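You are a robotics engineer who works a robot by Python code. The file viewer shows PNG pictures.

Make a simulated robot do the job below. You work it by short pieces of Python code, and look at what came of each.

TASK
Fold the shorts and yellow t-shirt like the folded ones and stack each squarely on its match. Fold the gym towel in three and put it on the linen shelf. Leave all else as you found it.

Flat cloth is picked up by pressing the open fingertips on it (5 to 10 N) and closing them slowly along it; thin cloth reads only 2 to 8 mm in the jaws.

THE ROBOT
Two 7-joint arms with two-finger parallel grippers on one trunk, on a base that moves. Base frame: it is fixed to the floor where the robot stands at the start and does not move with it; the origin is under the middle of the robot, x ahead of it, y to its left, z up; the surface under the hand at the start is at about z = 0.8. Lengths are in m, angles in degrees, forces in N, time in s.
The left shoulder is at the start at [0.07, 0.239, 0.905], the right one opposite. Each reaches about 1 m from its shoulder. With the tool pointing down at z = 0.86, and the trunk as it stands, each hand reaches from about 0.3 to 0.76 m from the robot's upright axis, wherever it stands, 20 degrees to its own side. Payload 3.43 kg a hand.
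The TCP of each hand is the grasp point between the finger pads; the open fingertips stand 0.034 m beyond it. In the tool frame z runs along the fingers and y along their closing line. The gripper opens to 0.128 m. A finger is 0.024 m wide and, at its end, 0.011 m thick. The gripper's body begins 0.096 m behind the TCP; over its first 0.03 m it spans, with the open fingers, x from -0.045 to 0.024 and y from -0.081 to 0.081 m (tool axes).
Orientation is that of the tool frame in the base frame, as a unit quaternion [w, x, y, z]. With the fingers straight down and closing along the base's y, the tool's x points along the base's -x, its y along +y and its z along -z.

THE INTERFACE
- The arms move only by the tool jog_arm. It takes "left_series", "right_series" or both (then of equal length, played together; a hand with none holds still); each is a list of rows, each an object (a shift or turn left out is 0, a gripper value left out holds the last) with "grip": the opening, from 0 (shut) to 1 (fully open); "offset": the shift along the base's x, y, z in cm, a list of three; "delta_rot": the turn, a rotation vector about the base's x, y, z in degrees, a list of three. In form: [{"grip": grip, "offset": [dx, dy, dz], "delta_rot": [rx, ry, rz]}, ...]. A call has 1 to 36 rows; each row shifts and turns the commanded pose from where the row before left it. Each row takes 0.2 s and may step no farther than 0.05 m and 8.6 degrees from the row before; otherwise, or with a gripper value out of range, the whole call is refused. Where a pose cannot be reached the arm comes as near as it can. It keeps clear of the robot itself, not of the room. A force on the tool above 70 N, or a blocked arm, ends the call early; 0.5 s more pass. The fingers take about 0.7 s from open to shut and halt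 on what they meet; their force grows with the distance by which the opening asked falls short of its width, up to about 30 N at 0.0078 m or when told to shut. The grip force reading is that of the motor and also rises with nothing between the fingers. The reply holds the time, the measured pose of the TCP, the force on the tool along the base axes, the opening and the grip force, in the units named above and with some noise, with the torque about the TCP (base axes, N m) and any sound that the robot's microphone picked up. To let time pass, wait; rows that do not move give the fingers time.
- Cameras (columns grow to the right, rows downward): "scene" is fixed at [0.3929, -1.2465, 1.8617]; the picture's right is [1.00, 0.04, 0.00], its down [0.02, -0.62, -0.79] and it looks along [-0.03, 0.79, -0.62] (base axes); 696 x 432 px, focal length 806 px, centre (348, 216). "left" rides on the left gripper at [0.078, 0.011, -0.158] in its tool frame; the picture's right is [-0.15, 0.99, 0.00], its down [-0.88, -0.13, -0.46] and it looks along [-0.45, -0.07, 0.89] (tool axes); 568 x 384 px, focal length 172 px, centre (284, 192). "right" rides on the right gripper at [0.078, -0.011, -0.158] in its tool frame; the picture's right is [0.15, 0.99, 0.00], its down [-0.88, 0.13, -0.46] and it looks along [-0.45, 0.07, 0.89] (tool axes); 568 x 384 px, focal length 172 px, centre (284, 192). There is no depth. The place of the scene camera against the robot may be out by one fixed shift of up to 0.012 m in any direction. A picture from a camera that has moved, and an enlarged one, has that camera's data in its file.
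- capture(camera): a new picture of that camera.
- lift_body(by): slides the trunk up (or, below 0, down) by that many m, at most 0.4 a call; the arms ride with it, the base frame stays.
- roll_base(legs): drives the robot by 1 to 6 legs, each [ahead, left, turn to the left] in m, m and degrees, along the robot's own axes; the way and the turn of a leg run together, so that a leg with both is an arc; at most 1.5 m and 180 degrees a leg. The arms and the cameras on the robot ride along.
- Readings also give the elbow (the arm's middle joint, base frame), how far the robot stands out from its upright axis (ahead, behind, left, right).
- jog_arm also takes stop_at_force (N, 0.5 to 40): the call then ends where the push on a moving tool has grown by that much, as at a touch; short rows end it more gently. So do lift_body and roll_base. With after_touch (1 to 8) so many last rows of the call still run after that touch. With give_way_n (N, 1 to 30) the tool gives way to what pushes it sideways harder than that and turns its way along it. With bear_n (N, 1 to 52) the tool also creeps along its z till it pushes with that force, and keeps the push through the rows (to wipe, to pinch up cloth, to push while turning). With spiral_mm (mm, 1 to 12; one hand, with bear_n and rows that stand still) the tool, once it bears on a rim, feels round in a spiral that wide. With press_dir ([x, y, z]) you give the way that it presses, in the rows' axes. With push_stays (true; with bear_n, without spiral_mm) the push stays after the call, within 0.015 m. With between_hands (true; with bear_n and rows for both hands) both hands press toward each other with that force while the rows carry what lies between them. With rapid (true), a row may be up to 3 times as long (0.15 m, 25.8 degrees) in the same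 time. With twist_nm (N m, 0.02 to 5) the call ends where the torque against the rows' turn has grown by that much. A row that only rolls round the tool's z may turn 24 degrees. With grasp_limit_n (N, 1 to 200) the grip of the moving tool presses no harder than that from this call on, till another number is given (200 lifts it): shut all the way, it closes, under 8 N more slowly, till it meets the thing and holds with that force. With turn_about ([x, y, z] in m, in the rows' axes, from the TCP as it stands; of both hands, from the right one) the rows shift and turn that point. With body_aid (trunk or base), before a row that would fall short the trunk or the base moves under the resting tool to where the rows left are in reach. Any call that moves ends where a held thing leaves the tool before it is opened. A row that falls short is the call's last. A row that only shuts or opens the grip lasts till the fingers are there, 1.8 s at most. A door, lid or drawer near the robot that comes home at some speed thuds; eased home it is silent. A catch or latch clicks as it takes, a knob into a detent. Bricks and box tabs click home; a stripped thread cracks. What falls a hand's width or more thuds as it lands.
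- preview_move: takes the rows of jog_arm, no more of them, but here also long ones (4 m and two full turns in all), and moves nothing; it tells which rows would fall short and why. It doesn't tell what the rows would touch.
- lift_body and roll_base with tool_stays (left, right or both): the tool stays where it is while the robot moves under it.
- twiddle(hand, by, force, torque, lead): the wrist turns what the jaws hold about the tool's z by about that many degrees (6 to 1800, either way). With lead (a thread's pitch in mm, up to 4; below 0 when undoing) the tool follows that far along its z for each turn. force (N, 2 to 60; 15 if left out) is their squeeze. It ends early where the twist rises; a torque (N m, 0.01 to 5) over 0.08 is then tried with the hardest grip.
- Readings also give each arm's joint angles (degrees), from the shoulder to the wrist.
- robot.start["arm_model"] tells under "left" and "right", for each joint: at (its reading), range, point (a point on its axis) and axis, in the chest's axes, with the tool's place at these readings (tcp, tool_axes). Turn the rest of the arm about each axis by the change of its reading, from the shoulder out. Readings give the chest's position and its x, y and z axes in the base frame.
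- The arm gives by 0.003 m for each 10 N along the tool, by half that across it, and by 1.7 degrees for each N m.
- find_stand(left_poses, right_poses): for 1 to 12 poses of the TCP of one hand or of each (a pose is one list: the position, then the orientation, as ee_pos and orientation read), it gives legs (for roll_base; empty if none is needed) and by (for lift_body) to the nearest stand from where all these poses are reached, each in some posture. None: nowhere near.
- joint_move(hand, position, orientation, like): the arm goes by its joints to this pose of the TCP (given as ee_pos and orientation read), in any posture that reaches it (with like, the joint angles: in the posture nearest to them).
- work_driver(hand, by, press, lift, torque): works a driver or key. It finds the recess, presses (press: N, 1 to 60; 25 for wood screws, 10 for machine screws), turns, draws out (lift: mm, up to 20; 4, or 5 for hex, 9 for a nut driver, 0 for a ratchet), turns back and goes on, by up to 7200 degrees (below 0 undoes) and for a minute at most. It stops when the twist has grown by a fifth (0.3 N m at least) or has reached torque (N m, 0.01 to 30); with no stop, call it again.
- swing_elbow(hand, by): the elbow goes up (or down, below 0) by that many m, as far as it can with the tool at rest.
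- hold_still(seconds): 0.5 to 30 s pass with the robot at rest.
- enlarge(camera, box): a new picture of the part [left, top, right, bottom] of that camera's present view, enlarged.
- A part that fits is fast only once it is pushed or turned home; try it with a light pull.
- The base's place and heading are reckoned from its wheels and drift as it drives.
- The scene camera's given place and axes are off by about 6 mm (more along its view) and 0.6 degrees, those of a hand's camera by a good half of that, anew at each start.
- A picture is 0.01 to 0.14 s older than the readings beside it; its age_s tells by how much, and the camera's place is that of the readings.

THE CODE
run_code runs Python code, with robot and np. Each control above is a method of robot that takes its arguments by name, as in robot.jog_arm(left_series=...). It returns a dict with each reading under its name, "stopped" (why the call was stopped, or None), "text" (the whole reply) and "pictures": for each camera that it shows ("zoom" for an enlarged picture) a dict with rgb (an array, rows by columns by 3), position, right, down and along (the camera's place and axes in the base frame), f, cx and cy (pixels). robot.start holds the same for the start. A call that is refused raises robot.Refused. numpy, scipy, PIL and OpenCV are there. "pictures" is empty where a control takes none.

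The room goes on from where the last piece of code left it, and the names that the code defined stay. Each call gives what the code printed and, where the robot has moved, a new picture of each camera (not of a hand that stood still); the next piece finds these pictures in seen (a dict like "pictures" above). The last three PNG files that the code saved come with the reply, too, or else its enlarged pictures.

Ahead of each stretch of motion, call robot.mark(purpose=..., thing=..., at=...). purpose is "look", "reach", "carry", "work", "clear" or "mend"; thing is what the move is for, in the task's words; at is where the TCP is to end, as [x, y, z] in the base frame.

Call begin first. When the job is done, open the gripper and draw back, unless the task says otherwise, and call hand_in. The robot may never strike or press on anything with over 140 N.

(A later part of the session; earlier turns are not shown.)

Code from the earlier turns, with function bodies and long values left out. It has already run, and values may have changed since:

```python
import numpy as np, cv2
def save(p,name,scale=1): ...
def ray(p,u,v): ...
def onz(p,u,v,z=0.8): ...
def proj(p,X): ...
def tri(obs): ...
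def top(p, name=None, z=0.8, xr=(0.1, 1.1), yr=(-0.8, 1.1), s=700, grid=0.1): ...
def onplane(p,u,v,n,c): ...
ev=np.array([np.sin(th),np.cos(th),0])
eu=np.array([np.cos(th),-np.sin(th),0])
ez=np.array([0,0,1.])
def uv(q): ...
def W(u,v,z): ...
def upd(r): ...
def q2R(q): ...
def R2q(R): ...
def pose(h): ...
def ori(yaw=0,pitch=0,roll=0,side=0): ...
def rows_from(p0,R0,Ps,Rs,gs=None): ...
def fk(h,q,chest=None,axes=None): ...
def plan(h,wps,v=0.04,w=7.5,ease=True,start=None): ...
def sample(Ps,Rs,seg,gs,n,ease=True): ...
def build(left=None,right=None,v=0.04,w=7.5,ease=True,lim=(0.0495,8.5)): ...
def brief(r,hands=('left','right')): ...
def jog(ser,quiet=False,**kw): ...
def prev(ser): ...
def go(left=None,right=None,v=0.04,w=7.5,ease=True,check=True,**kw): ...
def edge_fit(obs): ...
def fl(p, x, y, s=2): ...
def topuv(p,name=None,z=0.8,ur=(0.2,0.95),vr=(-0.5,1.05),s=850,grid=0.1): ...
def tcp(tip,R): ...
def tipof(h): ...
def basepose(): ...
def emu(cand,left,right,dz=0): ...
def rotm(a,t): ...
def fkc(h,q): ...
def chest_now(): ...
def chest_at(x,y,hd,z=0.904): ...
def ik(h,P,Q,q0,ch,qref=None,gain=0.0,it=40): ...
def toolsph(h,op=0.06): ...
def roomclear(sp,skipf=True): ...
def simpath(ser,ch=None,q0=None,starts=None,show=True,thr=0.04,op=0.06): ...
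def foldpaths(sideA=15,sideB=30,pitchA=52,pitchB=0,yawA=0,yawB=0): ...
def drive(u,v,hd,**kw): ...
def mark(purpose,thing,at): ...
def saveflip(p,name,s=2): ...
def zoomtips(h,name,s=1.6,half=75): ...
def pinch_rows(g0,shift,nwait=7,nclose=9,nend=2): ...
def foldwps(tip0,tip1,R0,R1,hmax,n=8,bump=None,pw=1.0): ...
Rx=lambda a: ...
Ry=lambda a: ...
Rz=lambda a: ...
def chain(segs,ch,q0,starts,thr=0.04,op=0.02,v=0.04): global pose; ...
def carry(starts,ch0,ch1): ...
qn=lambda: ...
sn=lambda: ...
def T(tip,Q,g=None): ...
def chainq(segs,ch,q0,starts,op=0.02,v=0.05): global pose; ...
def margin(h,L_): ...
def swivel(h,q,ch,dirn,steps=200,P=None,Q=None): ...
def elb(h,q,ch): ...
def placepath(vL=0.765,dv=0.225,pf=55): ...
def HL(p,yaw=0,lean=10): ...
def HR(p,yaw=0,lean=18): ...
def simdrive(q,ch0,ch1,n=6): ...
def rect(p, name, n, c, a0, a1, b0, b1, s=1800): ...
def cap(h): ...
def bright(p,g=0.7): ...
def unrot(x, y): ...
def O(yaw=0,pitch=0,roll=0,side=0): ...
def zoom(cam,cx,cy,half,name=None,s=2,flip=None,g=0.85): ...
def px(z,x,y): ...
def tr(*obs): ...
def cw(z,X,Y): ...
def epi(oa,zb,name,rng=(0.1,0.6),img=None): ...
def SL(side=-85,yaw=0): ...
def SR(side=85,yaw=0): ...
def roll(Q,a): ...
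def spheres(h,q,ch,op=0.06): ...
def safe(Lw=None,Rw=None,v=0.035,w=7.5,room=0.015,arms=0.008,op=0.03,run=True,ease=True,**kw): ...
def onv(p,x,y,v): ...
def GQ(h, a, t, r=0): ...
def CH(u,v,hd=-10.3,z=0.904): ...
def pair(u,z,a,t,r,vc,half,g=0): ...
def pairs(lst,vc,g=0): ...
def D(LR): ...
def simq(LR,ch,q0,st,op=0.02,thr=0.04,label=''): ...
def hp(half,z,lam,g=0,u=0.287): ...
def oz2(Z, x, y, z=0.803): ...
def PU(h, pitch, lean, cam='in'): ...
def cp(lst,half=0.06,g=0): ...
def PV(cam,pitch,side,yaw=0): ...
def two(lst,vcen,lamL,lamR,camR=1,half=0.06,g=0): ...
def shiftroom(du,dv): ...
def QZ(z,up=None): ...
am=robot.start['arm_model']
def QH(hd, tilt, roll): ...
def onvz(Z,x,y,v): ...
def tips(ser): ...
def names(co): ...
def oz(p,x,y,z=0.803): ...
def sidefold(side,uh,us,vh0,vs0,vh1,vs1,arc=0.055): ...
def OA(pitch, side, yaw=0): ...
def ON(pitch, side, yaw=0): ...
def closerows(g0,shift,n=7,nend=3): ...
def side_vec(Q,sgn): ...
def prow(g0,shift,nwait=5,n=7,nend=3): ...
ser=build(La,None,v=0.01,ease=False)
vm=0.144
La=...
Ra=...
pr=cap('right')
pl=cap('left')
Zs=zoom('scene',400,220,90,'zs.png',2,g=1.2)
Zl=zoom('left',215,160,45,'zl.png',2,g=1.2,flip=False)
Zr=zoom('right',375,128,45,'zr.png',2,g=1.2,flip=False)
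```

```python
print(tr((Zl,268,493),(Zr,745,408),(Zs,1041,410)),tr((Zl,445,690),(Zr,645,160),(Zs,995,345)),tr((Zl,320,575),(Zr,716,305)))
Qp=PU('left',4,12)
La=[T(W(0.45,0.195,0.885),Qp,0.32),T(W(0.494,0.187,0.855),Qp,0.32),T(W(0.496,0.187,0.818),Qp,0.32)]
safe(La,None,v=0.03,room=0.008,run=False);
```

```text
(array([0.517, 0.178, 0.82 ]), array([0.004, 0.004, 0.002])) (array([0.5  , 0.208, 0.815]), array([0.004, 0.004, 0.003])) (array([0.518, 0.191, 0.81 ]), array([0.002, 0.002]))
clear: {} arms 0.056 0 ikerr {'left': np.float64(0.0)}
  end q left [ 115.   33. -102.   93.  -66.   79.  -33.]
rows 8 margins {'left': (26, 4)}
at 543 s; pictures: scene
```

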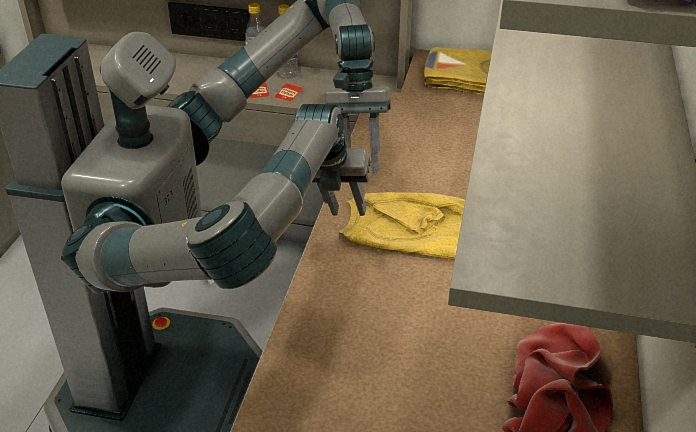

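```python
Qp=PU('left',-2,12)
La=[T(W(0.45,0.195,0.885),PU('left',3,14),0.29),T(W(0.503,0.187,0.855),Qp,0.29),T(W(0.506,0.186,0.8135),Qp,0.29)]
mark('reach','yellow t-shirt',La[-1][0])
r=safe(La,None,v=0.03,room=0.002)
if r:
    mark('work','yellow t-shirt',T(W(0.49,0.158,0.825),Qp)[0])
    r=jog({'left_series':closerows(0.29,-0.014*eu+0.002*ez,6,2)+[{'offset':list(0.8*ez-0.5*ev)},{'offset':list(0.3*ez-1.2*ev)},{'offset':list(-1.1*ev)}]})
    pr=cap('right');topuv(pr,'tr.png',0.812,(0.25,0.8),(-0.1,0.45),1600,0.05)
    Zs=zoom('scene',400,220,90,'zs.png',2,g=1.2)
```

```text
clear: {('left', 'shelf'): (0.015, 'row', 6, 'sph', 27)} arms 0.057 0 ikerr {'left': np.float64(0.0)}
  end q left [ 113.   30. -102.   84.  -61.   83.  -38.]
rows 9 margins {'left': (25, 4)}
t 545.5 stopped: None
  left [0.5337, 0.0994, 0.8468] uv [0.507 0.193 0.847] F [-0.5, 0.2, -0.6] open 0.0387 gf 0.0 elb [0.367, 0.434, 1.057] q [114.0, 30.8, -102.3, 85.5, -60.9, 83.5, -37.3]
   left joints allow a turn about the tool's z of [140.0, -230.0];   trunk travel left (down, up) [-0.388, 0.552];   robot x, y, heading [-0.1299, 0.0841, -10.2];   chest position [-0.1237, 0.0857, 0.9061];   stops so far 1;
t 548.2 stopped: None
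  left [0.5146, 0.0741, 0.8591] uv [0.493 0.165 0.859] F [-1.1, 0.7, -0.3] open 0.0032 gf 5.0 elb [0.368, 0.419, 1.066] q [114.9, 28.8, -101.1, 86.9, -60.1, 83.4, -33.5]
   left joints allow a turn about the tool's z of [140.0, -230.0];   trunk travel left (down, up) [-0.388, 0.552];   robot x, y, heading [-0.1299, 0.0841, -10.1];   chest position [-0.1238, 0.0856, 0.9061];   stops so far 1;
at 548 s; pictures: scene, left, tr.png, zs.png
```

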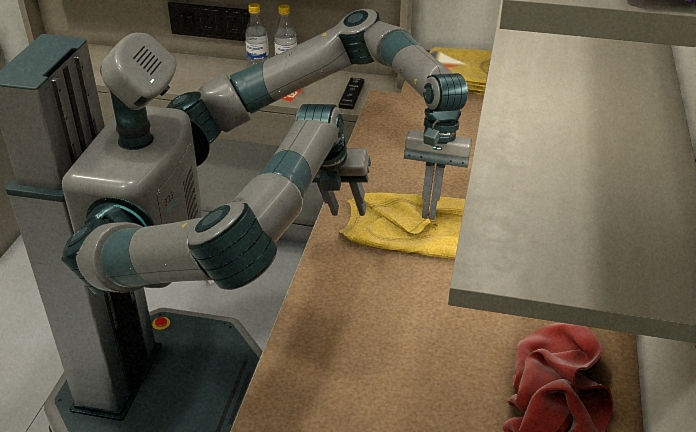

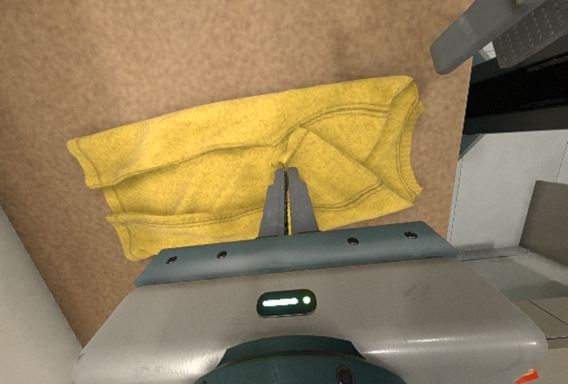

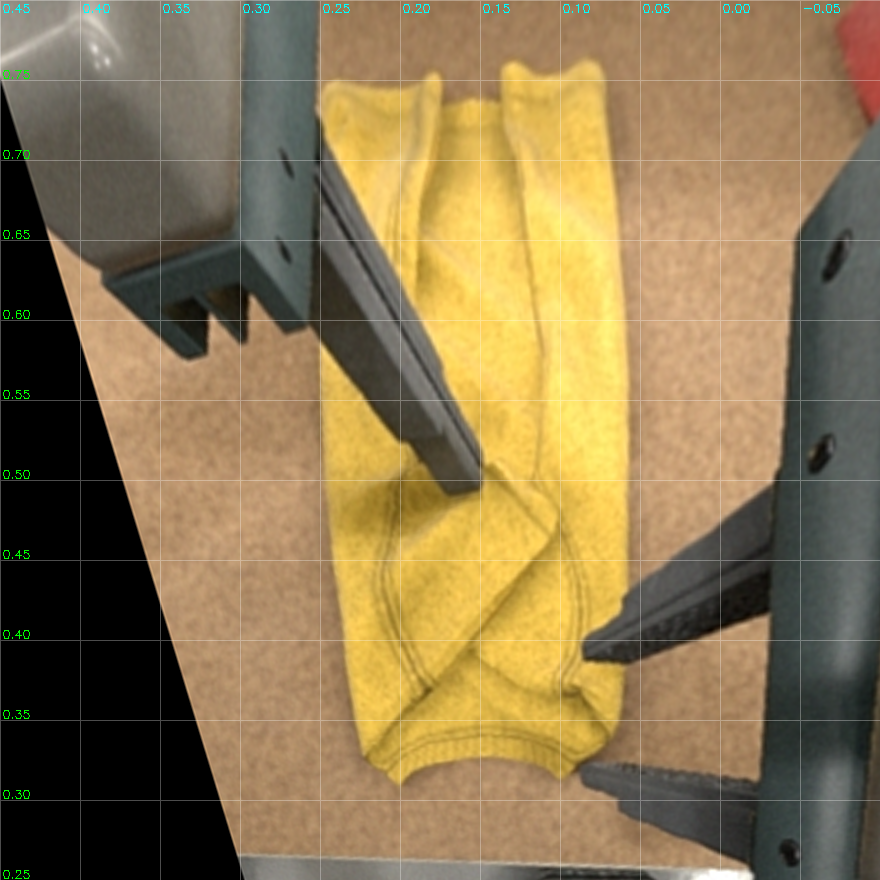

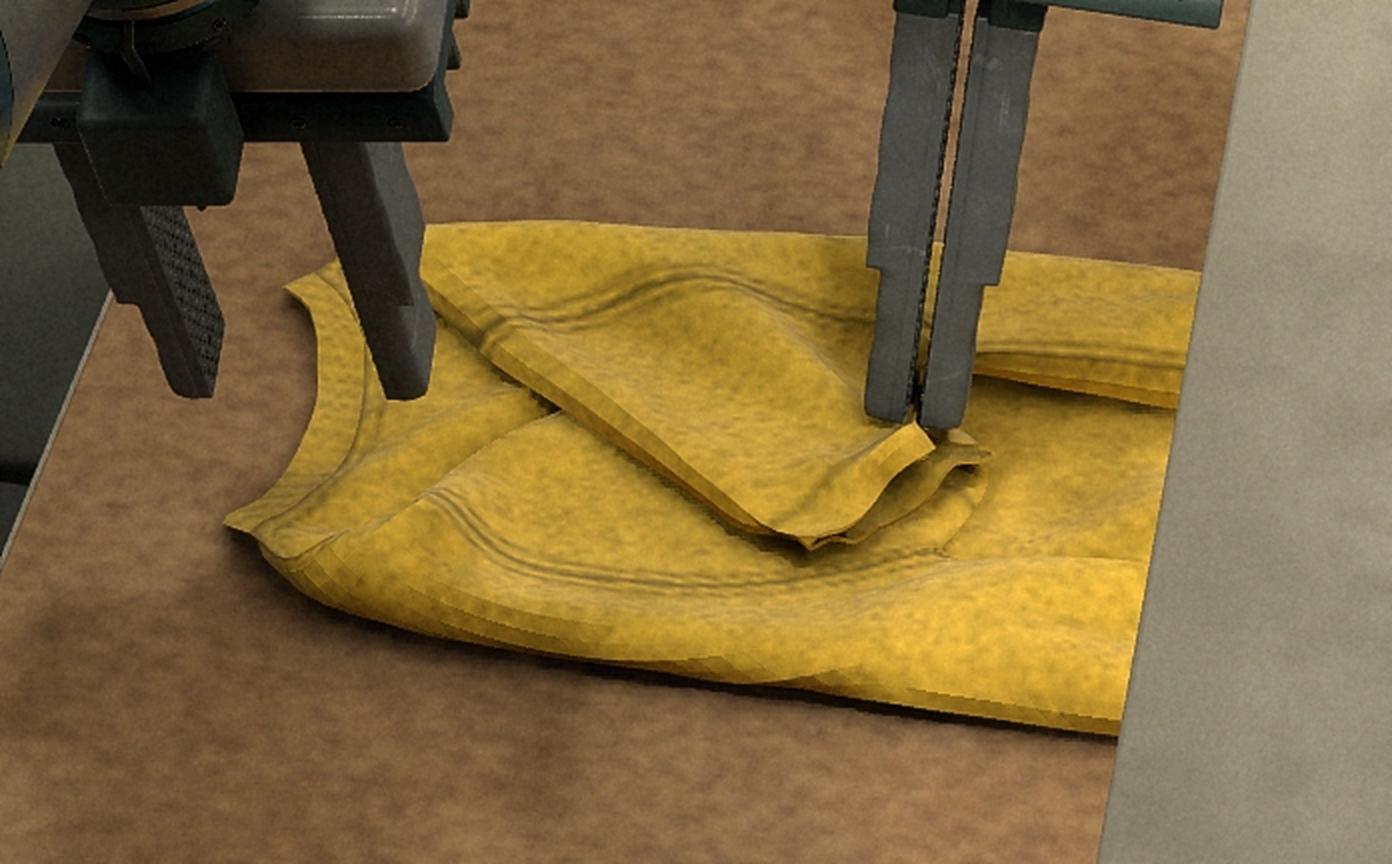

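```python
r=jog({'left_series':[{'offset':list(-0.7*ev+0.2*eu)},{'offset':list(-0.5*ev+0.3*eu-0.3*ez)},{'grip':0.14},{'offset':list(0.6*eu+0.2*ez),'grip':0.14},{'offset':list(0.5*eu+1.8*ez),'grip':0.14}]},quiet=True)
vm=0.148
La=[T(W(0.45,0.18,0.88),PU('left',4,14),0.3),T(W(0.345,vm+0.06,0.865),PU('left',8,17),0.37),T(W(0.331,vm+0.06,0.818),PU('left',8,17),0.37)]
Ra=[T(W(0.338,0.08,0.875),PU('right',8,19),0.37),T(W(0.333,vm-0.06,0.86),PU('right',8,17),0.37),T(W(0.332,vm-0.06,0.818),PU('right',8,17),0.37)]
mark('reach','yellow t-shirt',La[-1][0])
r=safe(La,Ra,v=0.03,room=0.0)
Zl=zoom('left',284,150,75,'zl.png',2,g=1.2,flip=False)
Zr=zoom('right',284,150,75,'zr.png',2,g=1.2,flip=False)
```

```text
clear: {('left', 'shelf'): (0.024, 'row', 0, 'sph', 27)} arms 0.024 9 ikerr {'left': np.float64(0.0), 'right': np.float64(0.0)}
  end q left [122.  49. -99. 128. -68.  71. -14.]
  end q right [122.  25. -99. 121. -71.  63.   3.]
rows 10 margins {'left': (16, 4), 'right': (23, 4)}
t 552.5 stopped: None
  left [0.3607, 0.1567, 0.8503] uv [0.327 0.219 0.85 ] F [0.1, 0.7, 0.1] open 0.047 gf 0.0 elb [0.291, 0.565, 1.066] q [122.9, 50.0, -100.1, 128.7, -68.2, 70.9, -13.6]
  right [0.3367, 0.019, 0.8503] uv [0.328 0.079 0.85 ] F [-0.3, -0.4, -0.9] open 0.0474 gf 0.0 elb [0.209, -0.37, 1.118] q [122.1, 24.5, -98.9, 120.8, -71.2, 63.0, 2.7]
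   left joints allow a turn about the tool's z of [160.0, -210.0];   right joints allow a turn about the tool's z of [230.0, -180.0];   trunk travel left (down, up) [-0.388, 0.552];   robot x, y, heading [-0.1299, 0.0841, -10.1];   chest position [-0.1243, 0.0863, 0.9076];   stops so far 1;
at 553 s; pictures: scene, right, left, zl.png, zr.png
```

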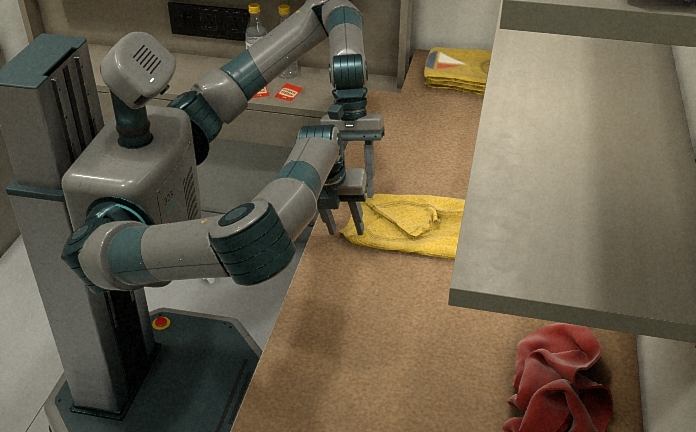

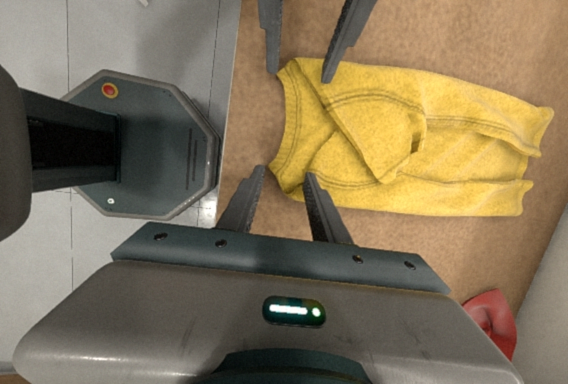

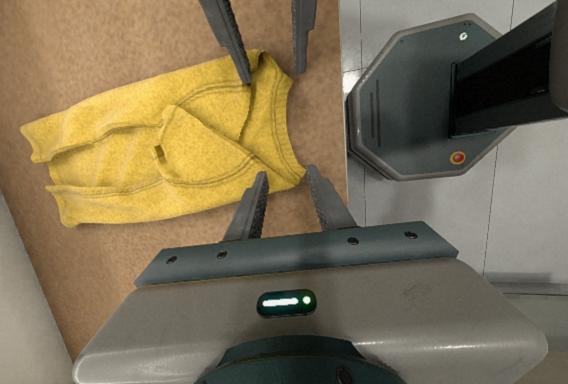

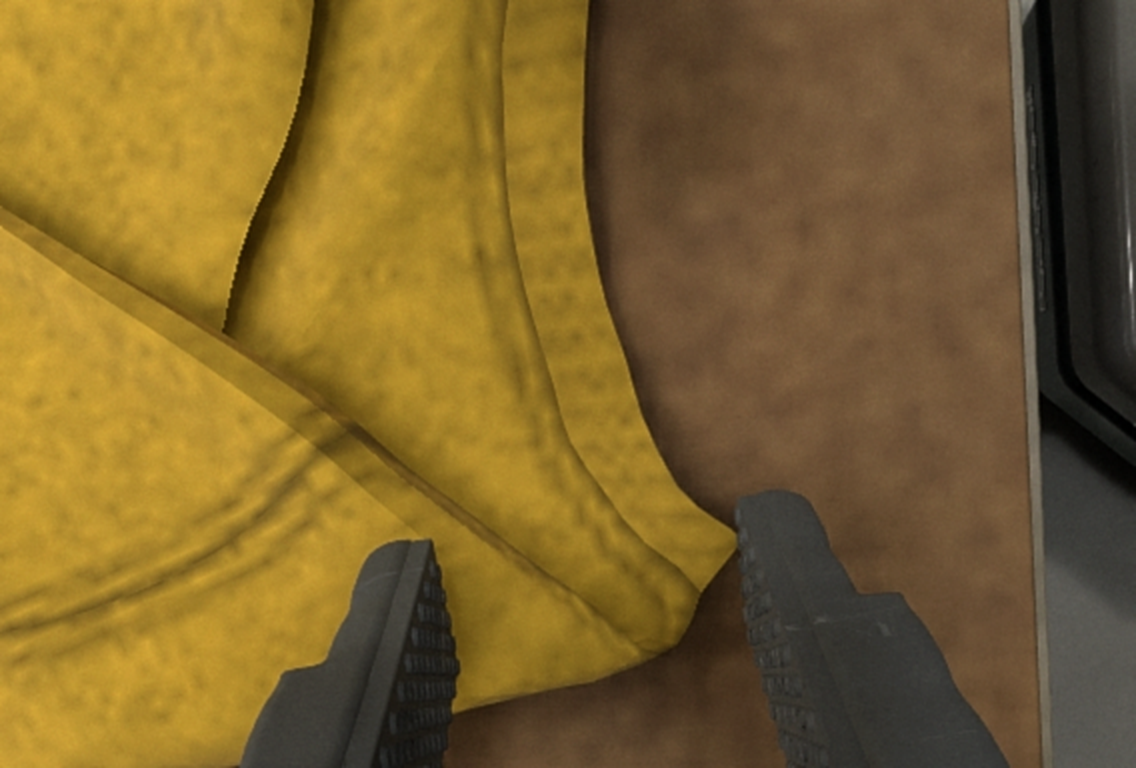

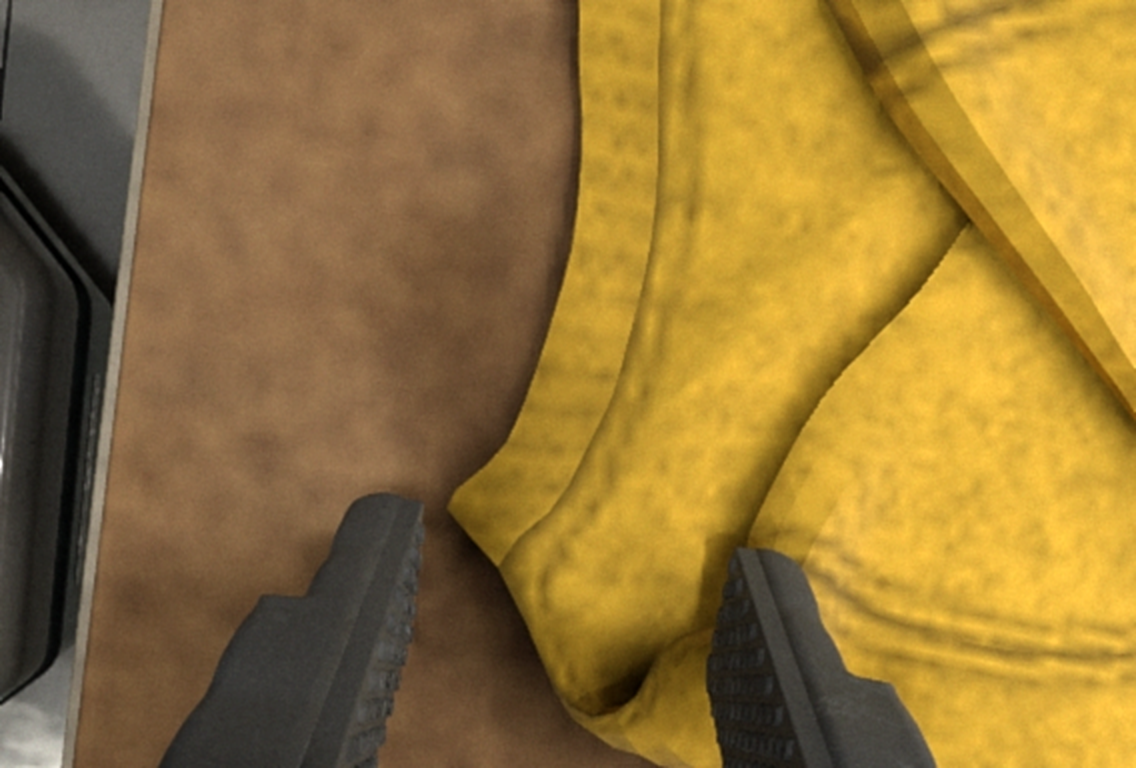

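```python
mark('work','yellow t-shirt',W(0.71,vm,0.86))
r=jog({'left_series':prow(0.37,0.02*eu,5,8,3),'right_series':prow(0.37,0.02*eu,5,8,3)},bear_n=6.5,press_dir=[0,0,-1])
print(uv(tipof('left')),uv(tipof('right')))
def cp2(lst,half=0.06,g=0):
    L=[];R=[]
    for (u,vv,z,p,lean) in lst:
        L.append(T(W(u,vv+half,z),PU('left',p,lean),g));R.append(T(W(u,vv-half,z),PU('right',p,lean),g))
    return L,R
La,Ra=cp2([(0.365,0.149,0.85,10,17),(0.41,0.151,0.905,16,17),(0.47,0.153,0.94,24,17)])
r=safe(La,Ra,v=0.025,room=-0.01)
Zs=zoom('scene',400,200,110,'zs.png',2,g=1.1)
```

```text
t 555.9 stopped: None
  left [0.379, 0.153, 0.8385] uv [0.346 0.218 0.839] F [-4.7, 0.7, 6.6] open 0.0038 gf 9.5 elb [0.301, 0.559, 1.057] q [120.4, 49.2, -100.5, 126.1, -70.1, 70.7, -15.5]
  right [0.3555, 0.0157, 0.8379] uv [0.347 0.079 0.838] F [-5.0, 0.3, 6.4] open 0.0038 gf 6.1 elb [0.218, -0.37, 1.104] q [119.8, 24.3, -99.7, 118.1, -72.3, 63.3, 0.3]
   left joints allow a turn about the tool's z of [160.0, -210.0];   right joints allow a turn about the tool's z of [230.0, -170.0];   trunk travel left (down, up) [-0.388, 0.552];   robot x, y, heading [-0.13, 0.0841, -10.1];   chest position [-0.1259, 0.0863, 0.9076];   stops so far 1;
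[0.35  0.208 0.806] [0.351 0.089 0.806]
clear: {} arms 0.023 0 ikerr {'left': np.float64(0.0), 'right': np.float64(0.0)}
  end q left [126.  44. -96. 107. -73.  74. -29.]
  end q right [126.  22. -97. 100. -75.  69. -14.]
rows 9 margins {'left': (19, 4), 'right': (27, 4)}
t 558.2 stopped: None
  left [0.4906, 0.1382, 0.9665] uv [0.458 0.224 0.967] F [-0.5, 0.3, -0.3] open 0.0035 gf 8.7 elb [0.298, 0.533, 1.097] q [126.0, 44.5, -95.9, 107.7, -73.1, 74.7, -28.3]
  right [0.4658, 0.0002, 0.9662] uv [0.458 0.083 0.966] F [-0.6, -0.3, -1.3] open 0.0032 gf 5.4 elb [0.201, -0.349, 1.148] q [126.5, 21.7, -96.6, 100.4, -75.2, 69.5, -13.5]
   left joints allow a turn about the tool's z of [140.0, -220.0];   right joints allow a turn about the tool's z of [220.0, -160.0];   trunk travel left (down, up) [-0.388, 0.552];   robot x, y, heading [-0.13, 0.0841, -10.2];   chest position [-0.124, 0.0862, 0.9069];   stops so far 1;
at 558 s; pictures: scene, right, left, zs.png
```

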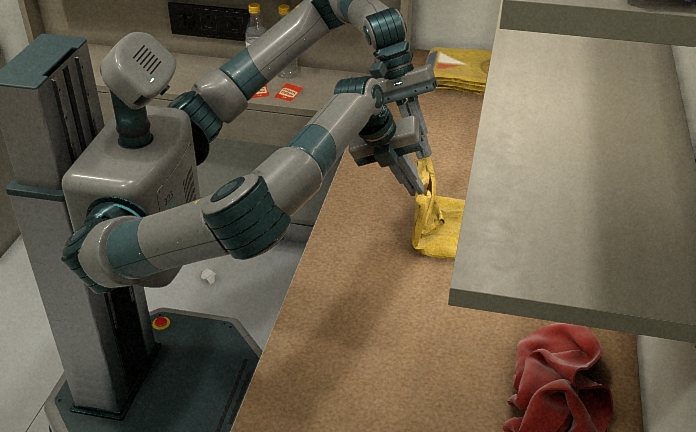

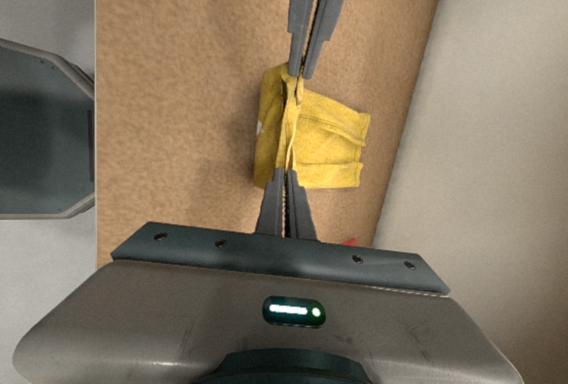

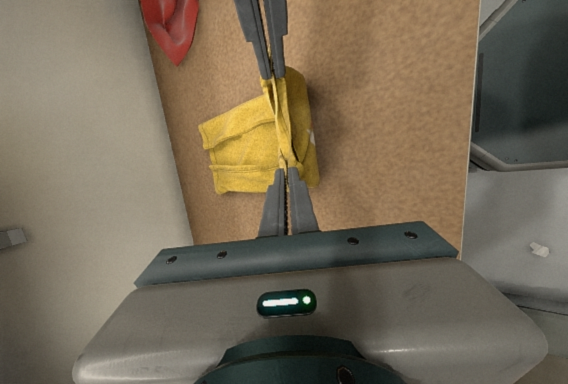

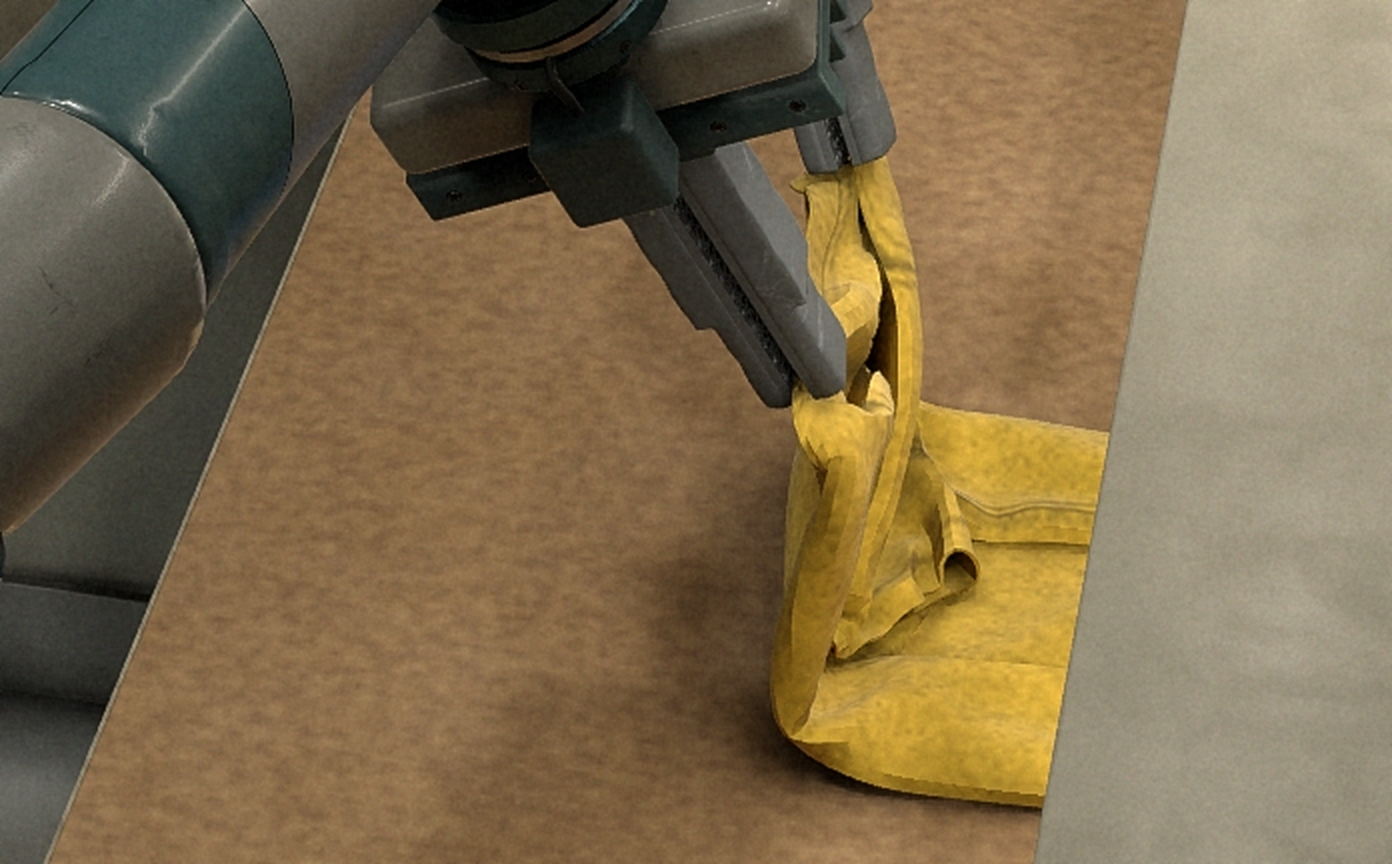

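```python
La,Ra=cp2([(0.53,0.156,0.972,36,17),(0.60,0.159,0.955,43,17),(0.665,0.161,0.905,42,17),(0.70,0.162,0.85,36,17)])
r=safe(La,Ra,v=0.025,room=0.01)
pr=cap('right');topuv(pr,'tr.png',0.82,(0.4,0.85),(-0.05,0.4),1900,0.05)
pl=cap('left');topuv(pl,'tl.png',0.82,(0.4,0.85),(-0.05,0.4),1900,0.05)
Zs=zoom('scene',420,220,70,'zs.png',2,g=1.1)
```

```text
clear: {('left', 'shelf'): (0.029, 'row', 7, 'sph', 12), ('right', 'shelf'): (0.029, 'row', 7, 'sph', 24)} arms 0.024 3 ikerr {'left': np.float64(0.0), 'right': np.float64(0.0)}
  end q left [ 109.   33. -100.   78.  -87.   57.  -48.]
  end q right [ 110.   12. -103.   70.  -89.   55.  -34.]
rows 13 margins {'left': (38, 4), 'right': (35, 2)}
t 561.5 stopped: None
  left [0.7115, 0.1063, 0.8763] uv [0.681 0.232 0.876] F [-0.5, 0.9, 0.7] open 0.0035 gf 8.3 elb [0.371, 0.456, 1.026] q [109.4, 34.2, -99.3, 79.8, -88.2, 56.9, -47.0]
  right [0.6865, -0.0316, 0.8764] uv [0.681 0.092 0.876] F [0.6, -1.0, -1.0] open 0.0032 gf 5.1 elb [0.281, -0.295, 1.05] q [110.5, 12.5, -101.9, 70.8, -90.7, 55.8, -32.4]
   left joints allow a turn about the tool's z of [120.0, -220.0];   right joints allow a turn about the tool's z of [200.0, -130.0];   trunk travel left (down, up) [-0.388, 0.552];   robot x, y, heading [-0.13, 0.0841, -10.2];   chest position [-0.1231, 0.086, 0.9069];   stops so far 1;
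at 563 s; pictures: scene, right, left, tr.png, tl.png, zs.png
```

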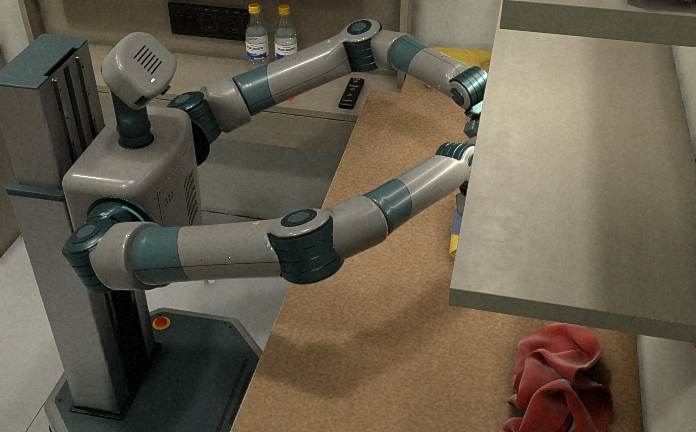

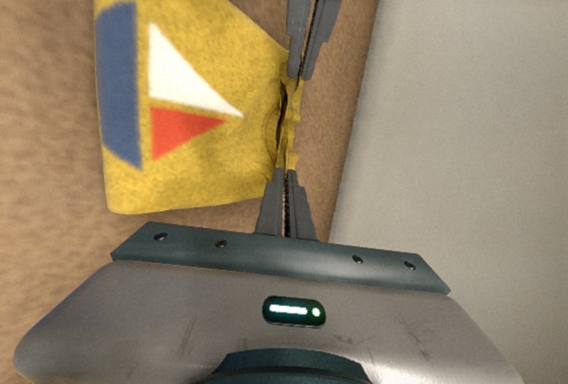

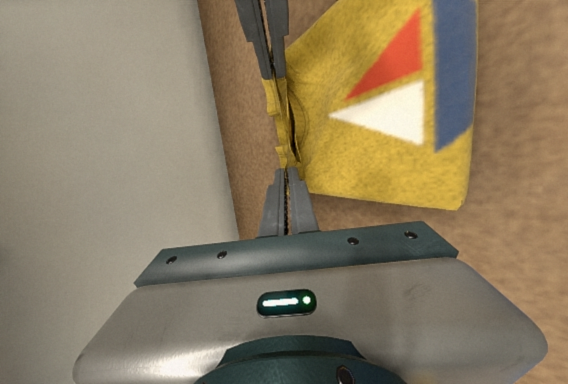

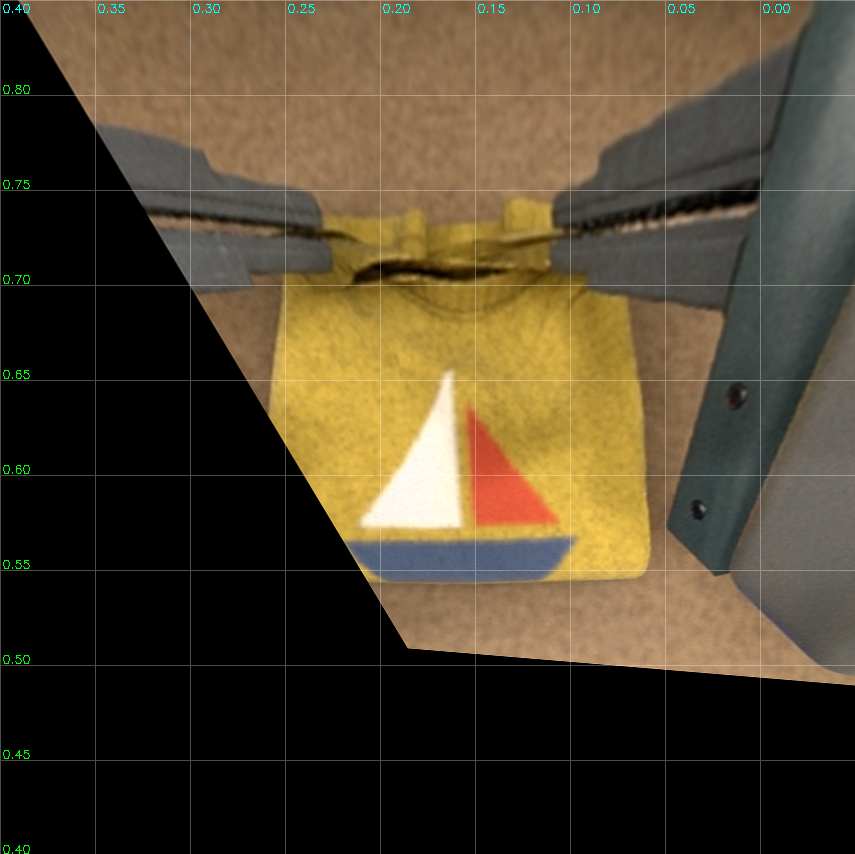

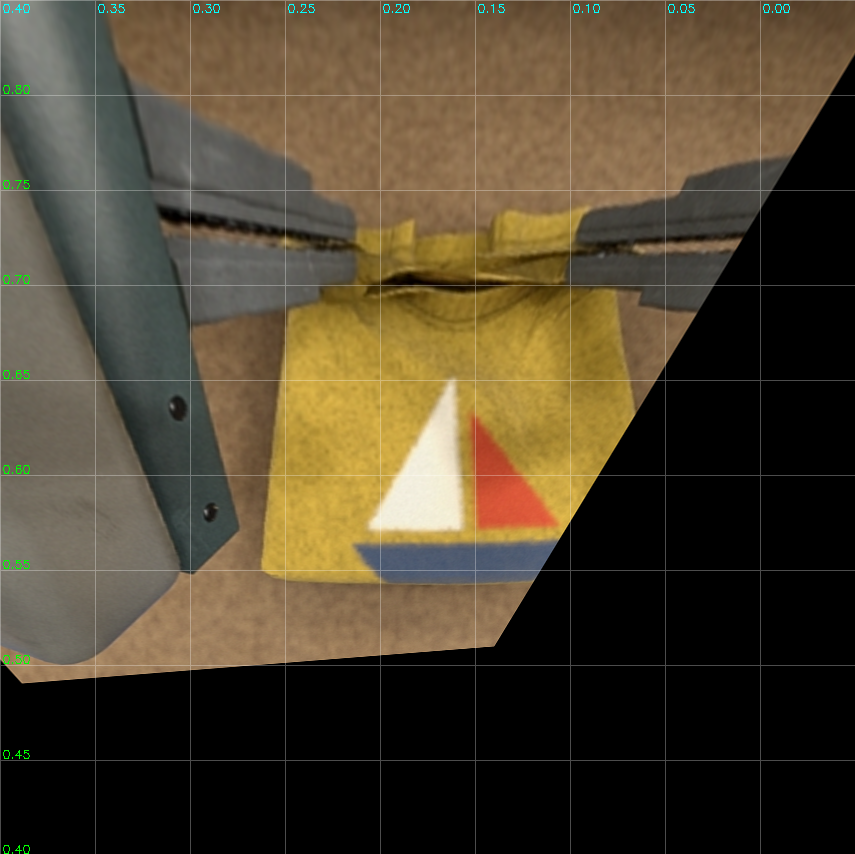

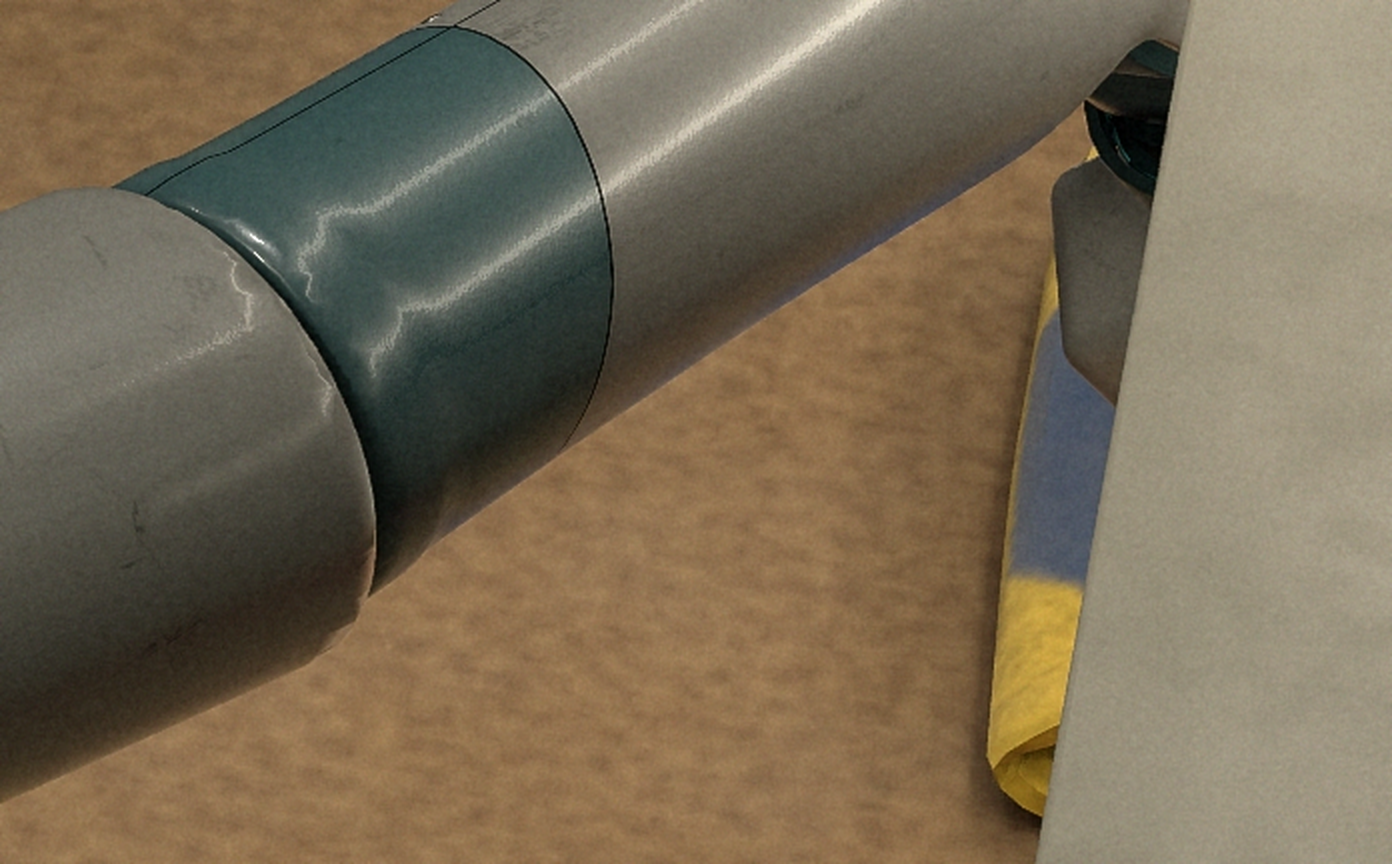

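```python
La,Ra=cp2([(0.701,0.161,0.833,30,16)])
ser=build(La,Ra,v=0.012,ease=False)
for k in ser:
    ser[k]+=[{'grip':0.14},{'offset':list(1.0*eu+0.1*ez),'grip':0.14},{'offset':list(1.4*eu+0.1*ez),'grip':0.14},{'offset':list(1.4*eu+0.1*ez),'grip':0.14},{'offset':list(0.8*eu+1.2*ez),'grip':0.14}]
o=simpath(ser,op=0.03)
mark('clear','yellow t-shirt',W(0.68,0.16,0.92))
if min([x[0] for x in o[1].values()]+[1])>0.008:
    r=jog(ser,quiet=True)
    La,Ra=cp2([(0.73,0.161,0.875,40,17),(0.66,0.161,0.89,40,18)],g=0.3)
    r=safe(La,Ra,v=0.03,room=0.008)
    pr=cap('right');topuv(pr,'tr.png',0.822,(0.4,0.85),(-0.05,0.4),1900,0.05)
    pl=cap('left');topuv(pl,'tl.png',0.822,(0.4,0.85),(-0.05,0.4),1900,0.05)
```

```text
clear: {('left', 'shelf'): (0.014, 'row', 6, 'sph', 27), ('right', 'shelf'): (0.014, 'row', 6, 'sph', 27)} arms 0.016 2 ikerr {'left': np.float64(0.0), 'right': np.float64(0.0)}
  end q left [106.  24. -97.  56. -79.  64. -62.]
  end q right [106.   3. -98.  44. -80.  64. -52.]
clear: {('left', 'shelf'): (0.012, 'row', 0, 'sph', 27), ('right', 'shelf'): (0.012, 'row', 0, 'sph', 27)} arms 0.018 0 ikerr {'left': np.float64(0.0), 'right': np.float64(0.0)}
  end q left [113.  38. -99.  90. -91.  56. -41.]
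  end q right [ 115.   17. -103.   82.  -94.   55.  -24.]
rows 5 margins {'left': (48, 3), 'right': (29, 2)}
t 571.3 stopped: None
  left [0.6699, 0.1129, 0.9152] uv [0.639 0.231 0.915] F [0.5, 0.5, 0.3] open 0.0384 gf 0.2 elb [0.35, 0.488, 1.047] q [113.9, 38.6, -99.3, 90.2, -91.2, 57.1, -40.7]
  right [0.6447, -0.0261, 0.9148] uv [0.639 0.09  0.915] F [1.0, -0.6, -2.0] open 0.0381 gf 0.0 elb [0.255, -0.321, 1.087] q [116.3, 16.5, -103.7, 82.8, -94.4, 54.2, -23.3]
   left joints allow a turn about the tool's z of [130.0, -210.0];   right joints allow a turn about the tool's z of [200.0, -140.0];   trunk travel left (down, up) [-0.388, 0.552];   robot x, y, heading [-0.1299, 0.0841, -10.2];   chest position [-0.1233, 0.0861, 0.9079];   stops so far 1;
at 571 s; pictures: scene, right, left, tr.png, tl.png
```

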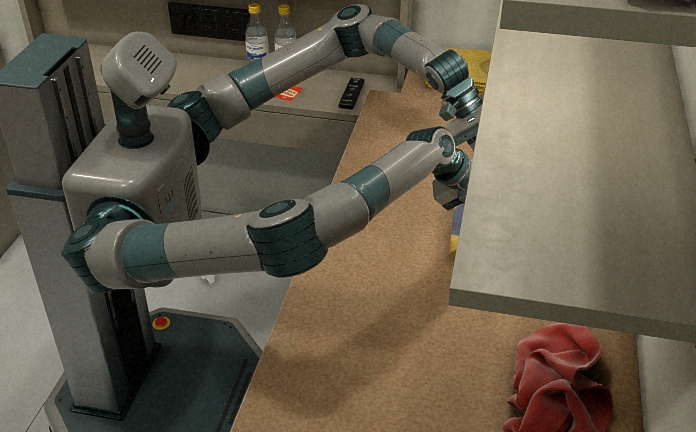

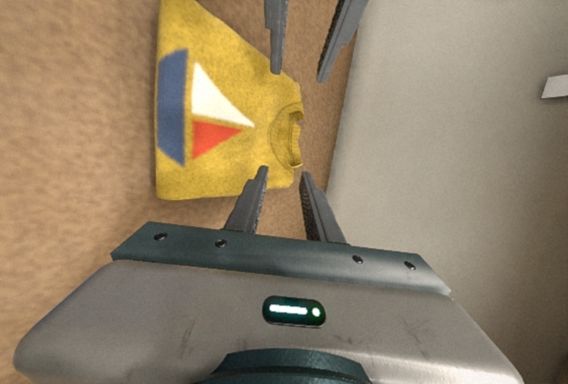

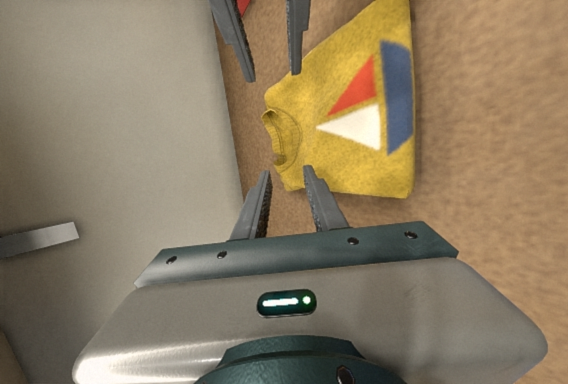

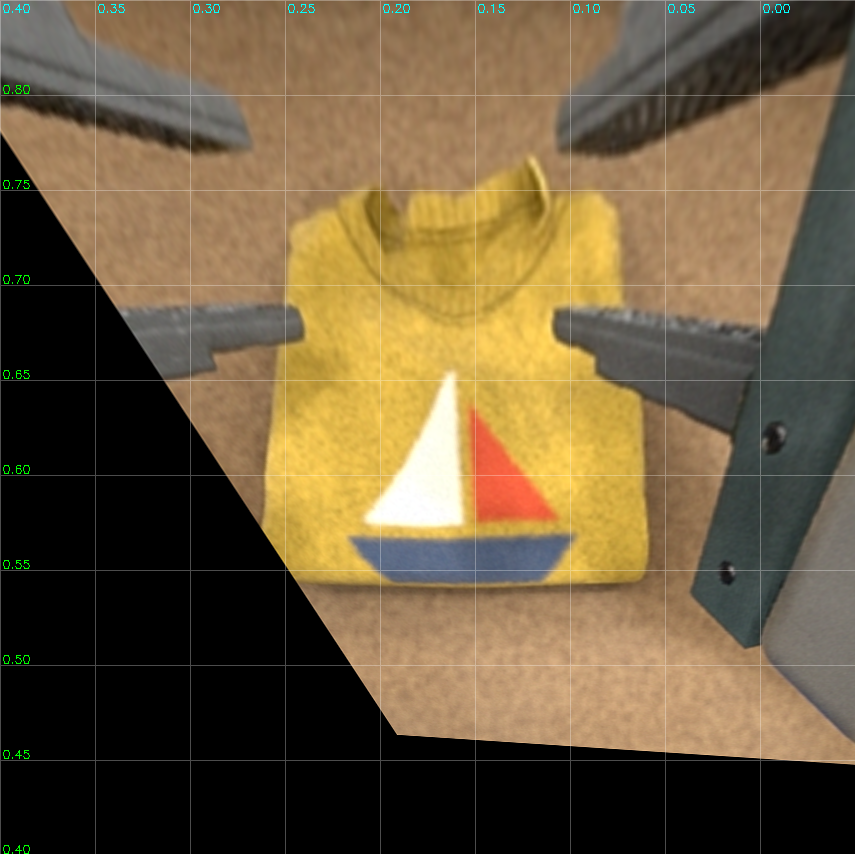

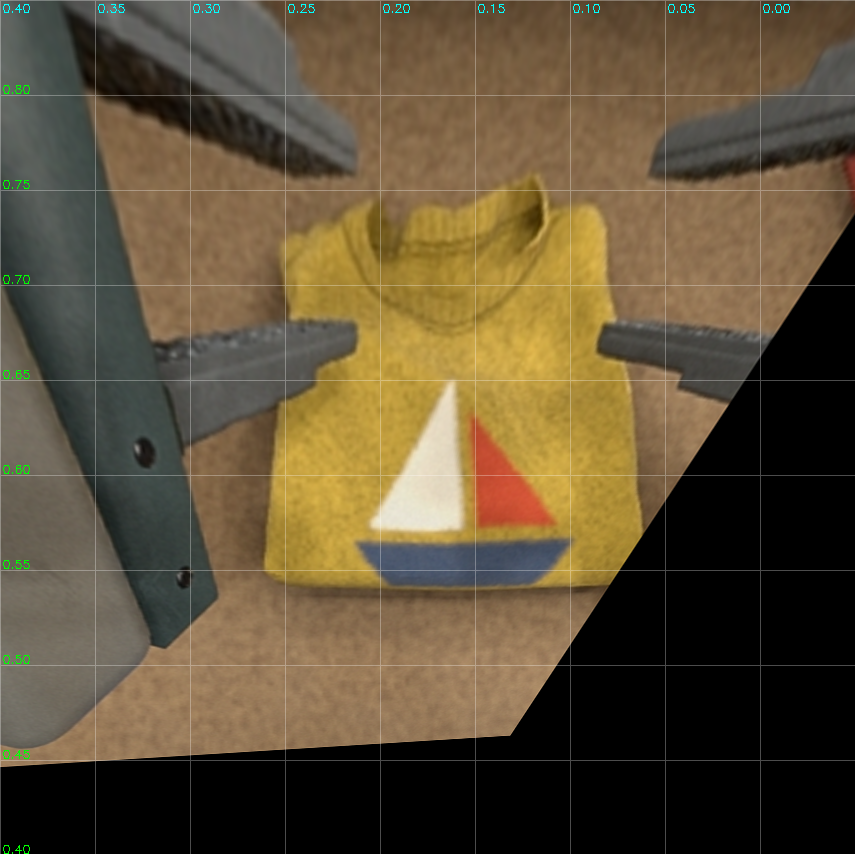

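```python
import time,itertools
def duo(lst,vc,lamL,lamR,camL=1,camR=1,half=0.065,g=0):
    L=[];R=[]
    for e in lst:
        u,z,p=e[:3];vv=e[3] if len(e)>3 else vc
        L.append(T(W(u,vv+half,z),PV(camL,p,lamL),g));R.append(T(W(u,vv-half,z),PV(camR,p,lamR),g))
    return L,R
def evalstand(stand,lamL,lamR,camL=1,camR=1,q0=None,seq=None):
    chb=CH(*stand)
    seq=seq or [(0.50,1.10,45),(0.605,1.05,55),(0.51,0.96,42),(0.425,0.86,22)]
    Lw,Rw=duo(seq,0.845,lamL,lamR,camL,camR)
    q=dict(q0);res=[];err=0;mg=99;room={};arms=9
    for i in range(len(seq)):
        sp={}
        for h,w_ in (('left',Lw),('right',Rw)):
            qq,e=ik(h,w_[i][0],w_[i][1],np.array(q[h],float),chb,it=60 if i==0 else 30);q[h]=qq;err=max(err,e)
            rg=np.array(am[h]['range']);mg=min(mg,float(np.min(np.minimum(qq-rg[:,0],rg[:,1]-qq))))
            sp[h]=spheres(h,qq,chb,0.02)
            for k,(d,j) in roomclear(sp[h]).items():
                if k not in('side','table') or j>8: room[h[0]+k]=min(room.get(h[0]+k,9),d)
        a,b=sp['left'],sp['right'];arms=min(arms,(np.linalg.norm(a[:,None,:3]-b[None,:,:3],axis=2)-a[:,None,3]-b[None,:,3]).min())
    k=min(room,key=room.get)
    return round(err,3),round(mg),k,round(room[k],3),round(arms,3),uv(elb('left',q['left'],chb)).round(2),uv(elb('right',q['right'],chb)).round(2)
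q00={'left':np.array([120,40,-112,90,-80,60,120.]),'right':np.array([115,15,-105,80,-80,55,-25.])}
t0=time.time();out=[]
for stand in itertools.product([-0.06],[0.05,0.15,0.25,0.35],[5,20,35,50],[0.907,1.0]):
    for lamL,lamR in ((12,45),):
        r_=evalstand(stand,lamL,lamR,q0=q00);out.append((stand,lamL,lamR,r_))
        if r_[0]<0.02: print(stand,lamL,lamR,r_)
print(time.time()-t0)
```

```text
(-0.06, 0.15, 20, 0.907) 12 45 (np.float64(0.0), 9, 'ltv', -0.044, np.float64(0.081), array([-0.14,  0.76,  1.06]), array([0.35, 0.32, 1.07]))
(-0.06, 0.15, 20, 1.0) 12 45 (np.float64(0.0), 12, 'ltv', -0.047, np.float64(0.081), array([-0.15,  0.77,  1.12]), array([0.36, 0.34, 1.12]))
(-0.06, 0.25, 5, 0.907) 12 45 (np.float64(0.0), 8, 'ltv', -0.08, np.float64(0.081), array([-0.16,  0.89,  1.04]), array([0.35, 0.32, 1.07]))
(-0.06, 0.25, 5, 1.0) 12 45 (np.float64(0.0), 10, 'ltv', -0.08, np.float64(0.081), array([-0.17,  0.9 ,  1.1 ]), array([0.36, 0.33, 1.11]))
(-0.06, 0.25, 20, 0.907) 12 45 (np.float64(0.0), 25, 'ltv', -0.08, np.float64(0.081), array([-0.17,  0.85,  1.09]), array([0.39, 0.35, 1.11]))
(-0.06, 0.25, 20, 1.0) 12 45 (np.float64(0.0), 26, 'ltv', -0.08, np.float64(0.081), array([-0.17,  0.86,  1.14]), array([0.41, 0.37, 1.14]))
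(-0.06, 0.25, 35, 0.907) 12 45 (np.float64(0.0), 28, 'ltv', -0.06, np.float64(0.081), array([-0.16,  0.8 ,  1.09]), array([0.44, 0.38, 1.11]))
(-0.06, 0.25, 35, 1.0) 12 45 (np.float64(0.0), 26, 'ltv', -0.074, np.float64(0.081), array([-0.16,  0.82,  1.14]), array([0.45, 0.4 , 1.14]))
(-0.06, 0.35, 5, 0.907) 12 45 (np.float64(0.0), 23, 'llwall', -0.08, np.float64(0.081), array([-0.16,  0.98,  1.07]), array([0.37, 0.34, 1.11]))
(-0.06, 0.35, 5, 1.0) 12 45 (np.float64(0.0), 20, 'llwall', -0.08, np.float64(0.081), array([-0.16,  0.99,  1.14]), array([0.39, 0.36, 1.14]))
(-0.06, 0.35, 20, 0.907) 12 45 (np.float64(0.0), 31, 'ltv', -0.08, np.float64(0.081), array([-0.17,  0.93,  1.11]), array([0.42, 0.37, 1.11]))
(-0.06, 0.35, 20, 1.0) 12 45 (np.float64(0.0), 26, 'ltv', -0.08, np.float64(0.081), array([-0.16,  0.95,  1.17]), array([0.44, 0.39, 1.14]))
(-0.06, 0.35, 35, 0.907) 12 45 (np.float64(0.0), 21, 'ltv', -0.08, np.float64(0.081), array([-0.17,  0.88,  1.12]), array([0.46, 0.4 , 1.11]))
(-0.06, 0.35, 35, 1.0) 12 45 (np.float64(0.0), 18, 'ltv', -0.08, np.float64(0.081), array([-0.16,  0.9 ,  1.17]), array([0.48, 0.43, 1.14]))
(-0.06, 0.35, 50, 0.907) 12 45 (np.float64(0.0), 3, 'ltv', -0.08, np.float64(0.081), array([-0.16,  0.83,  1.09]), array([0.5 , 0.43, 1.09]))
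(-0.06, 0.35, 50, 1.0) 12 45 (np.float64(0.0), 6, 'ltv', -0.08, np.float64(0.081), array([-0.16,  0.84,  1.15]), array([0.51, 0.46, 1.13]))
0.8115842342376709
at 571 s; pictures: none, as the robot has not moved
```

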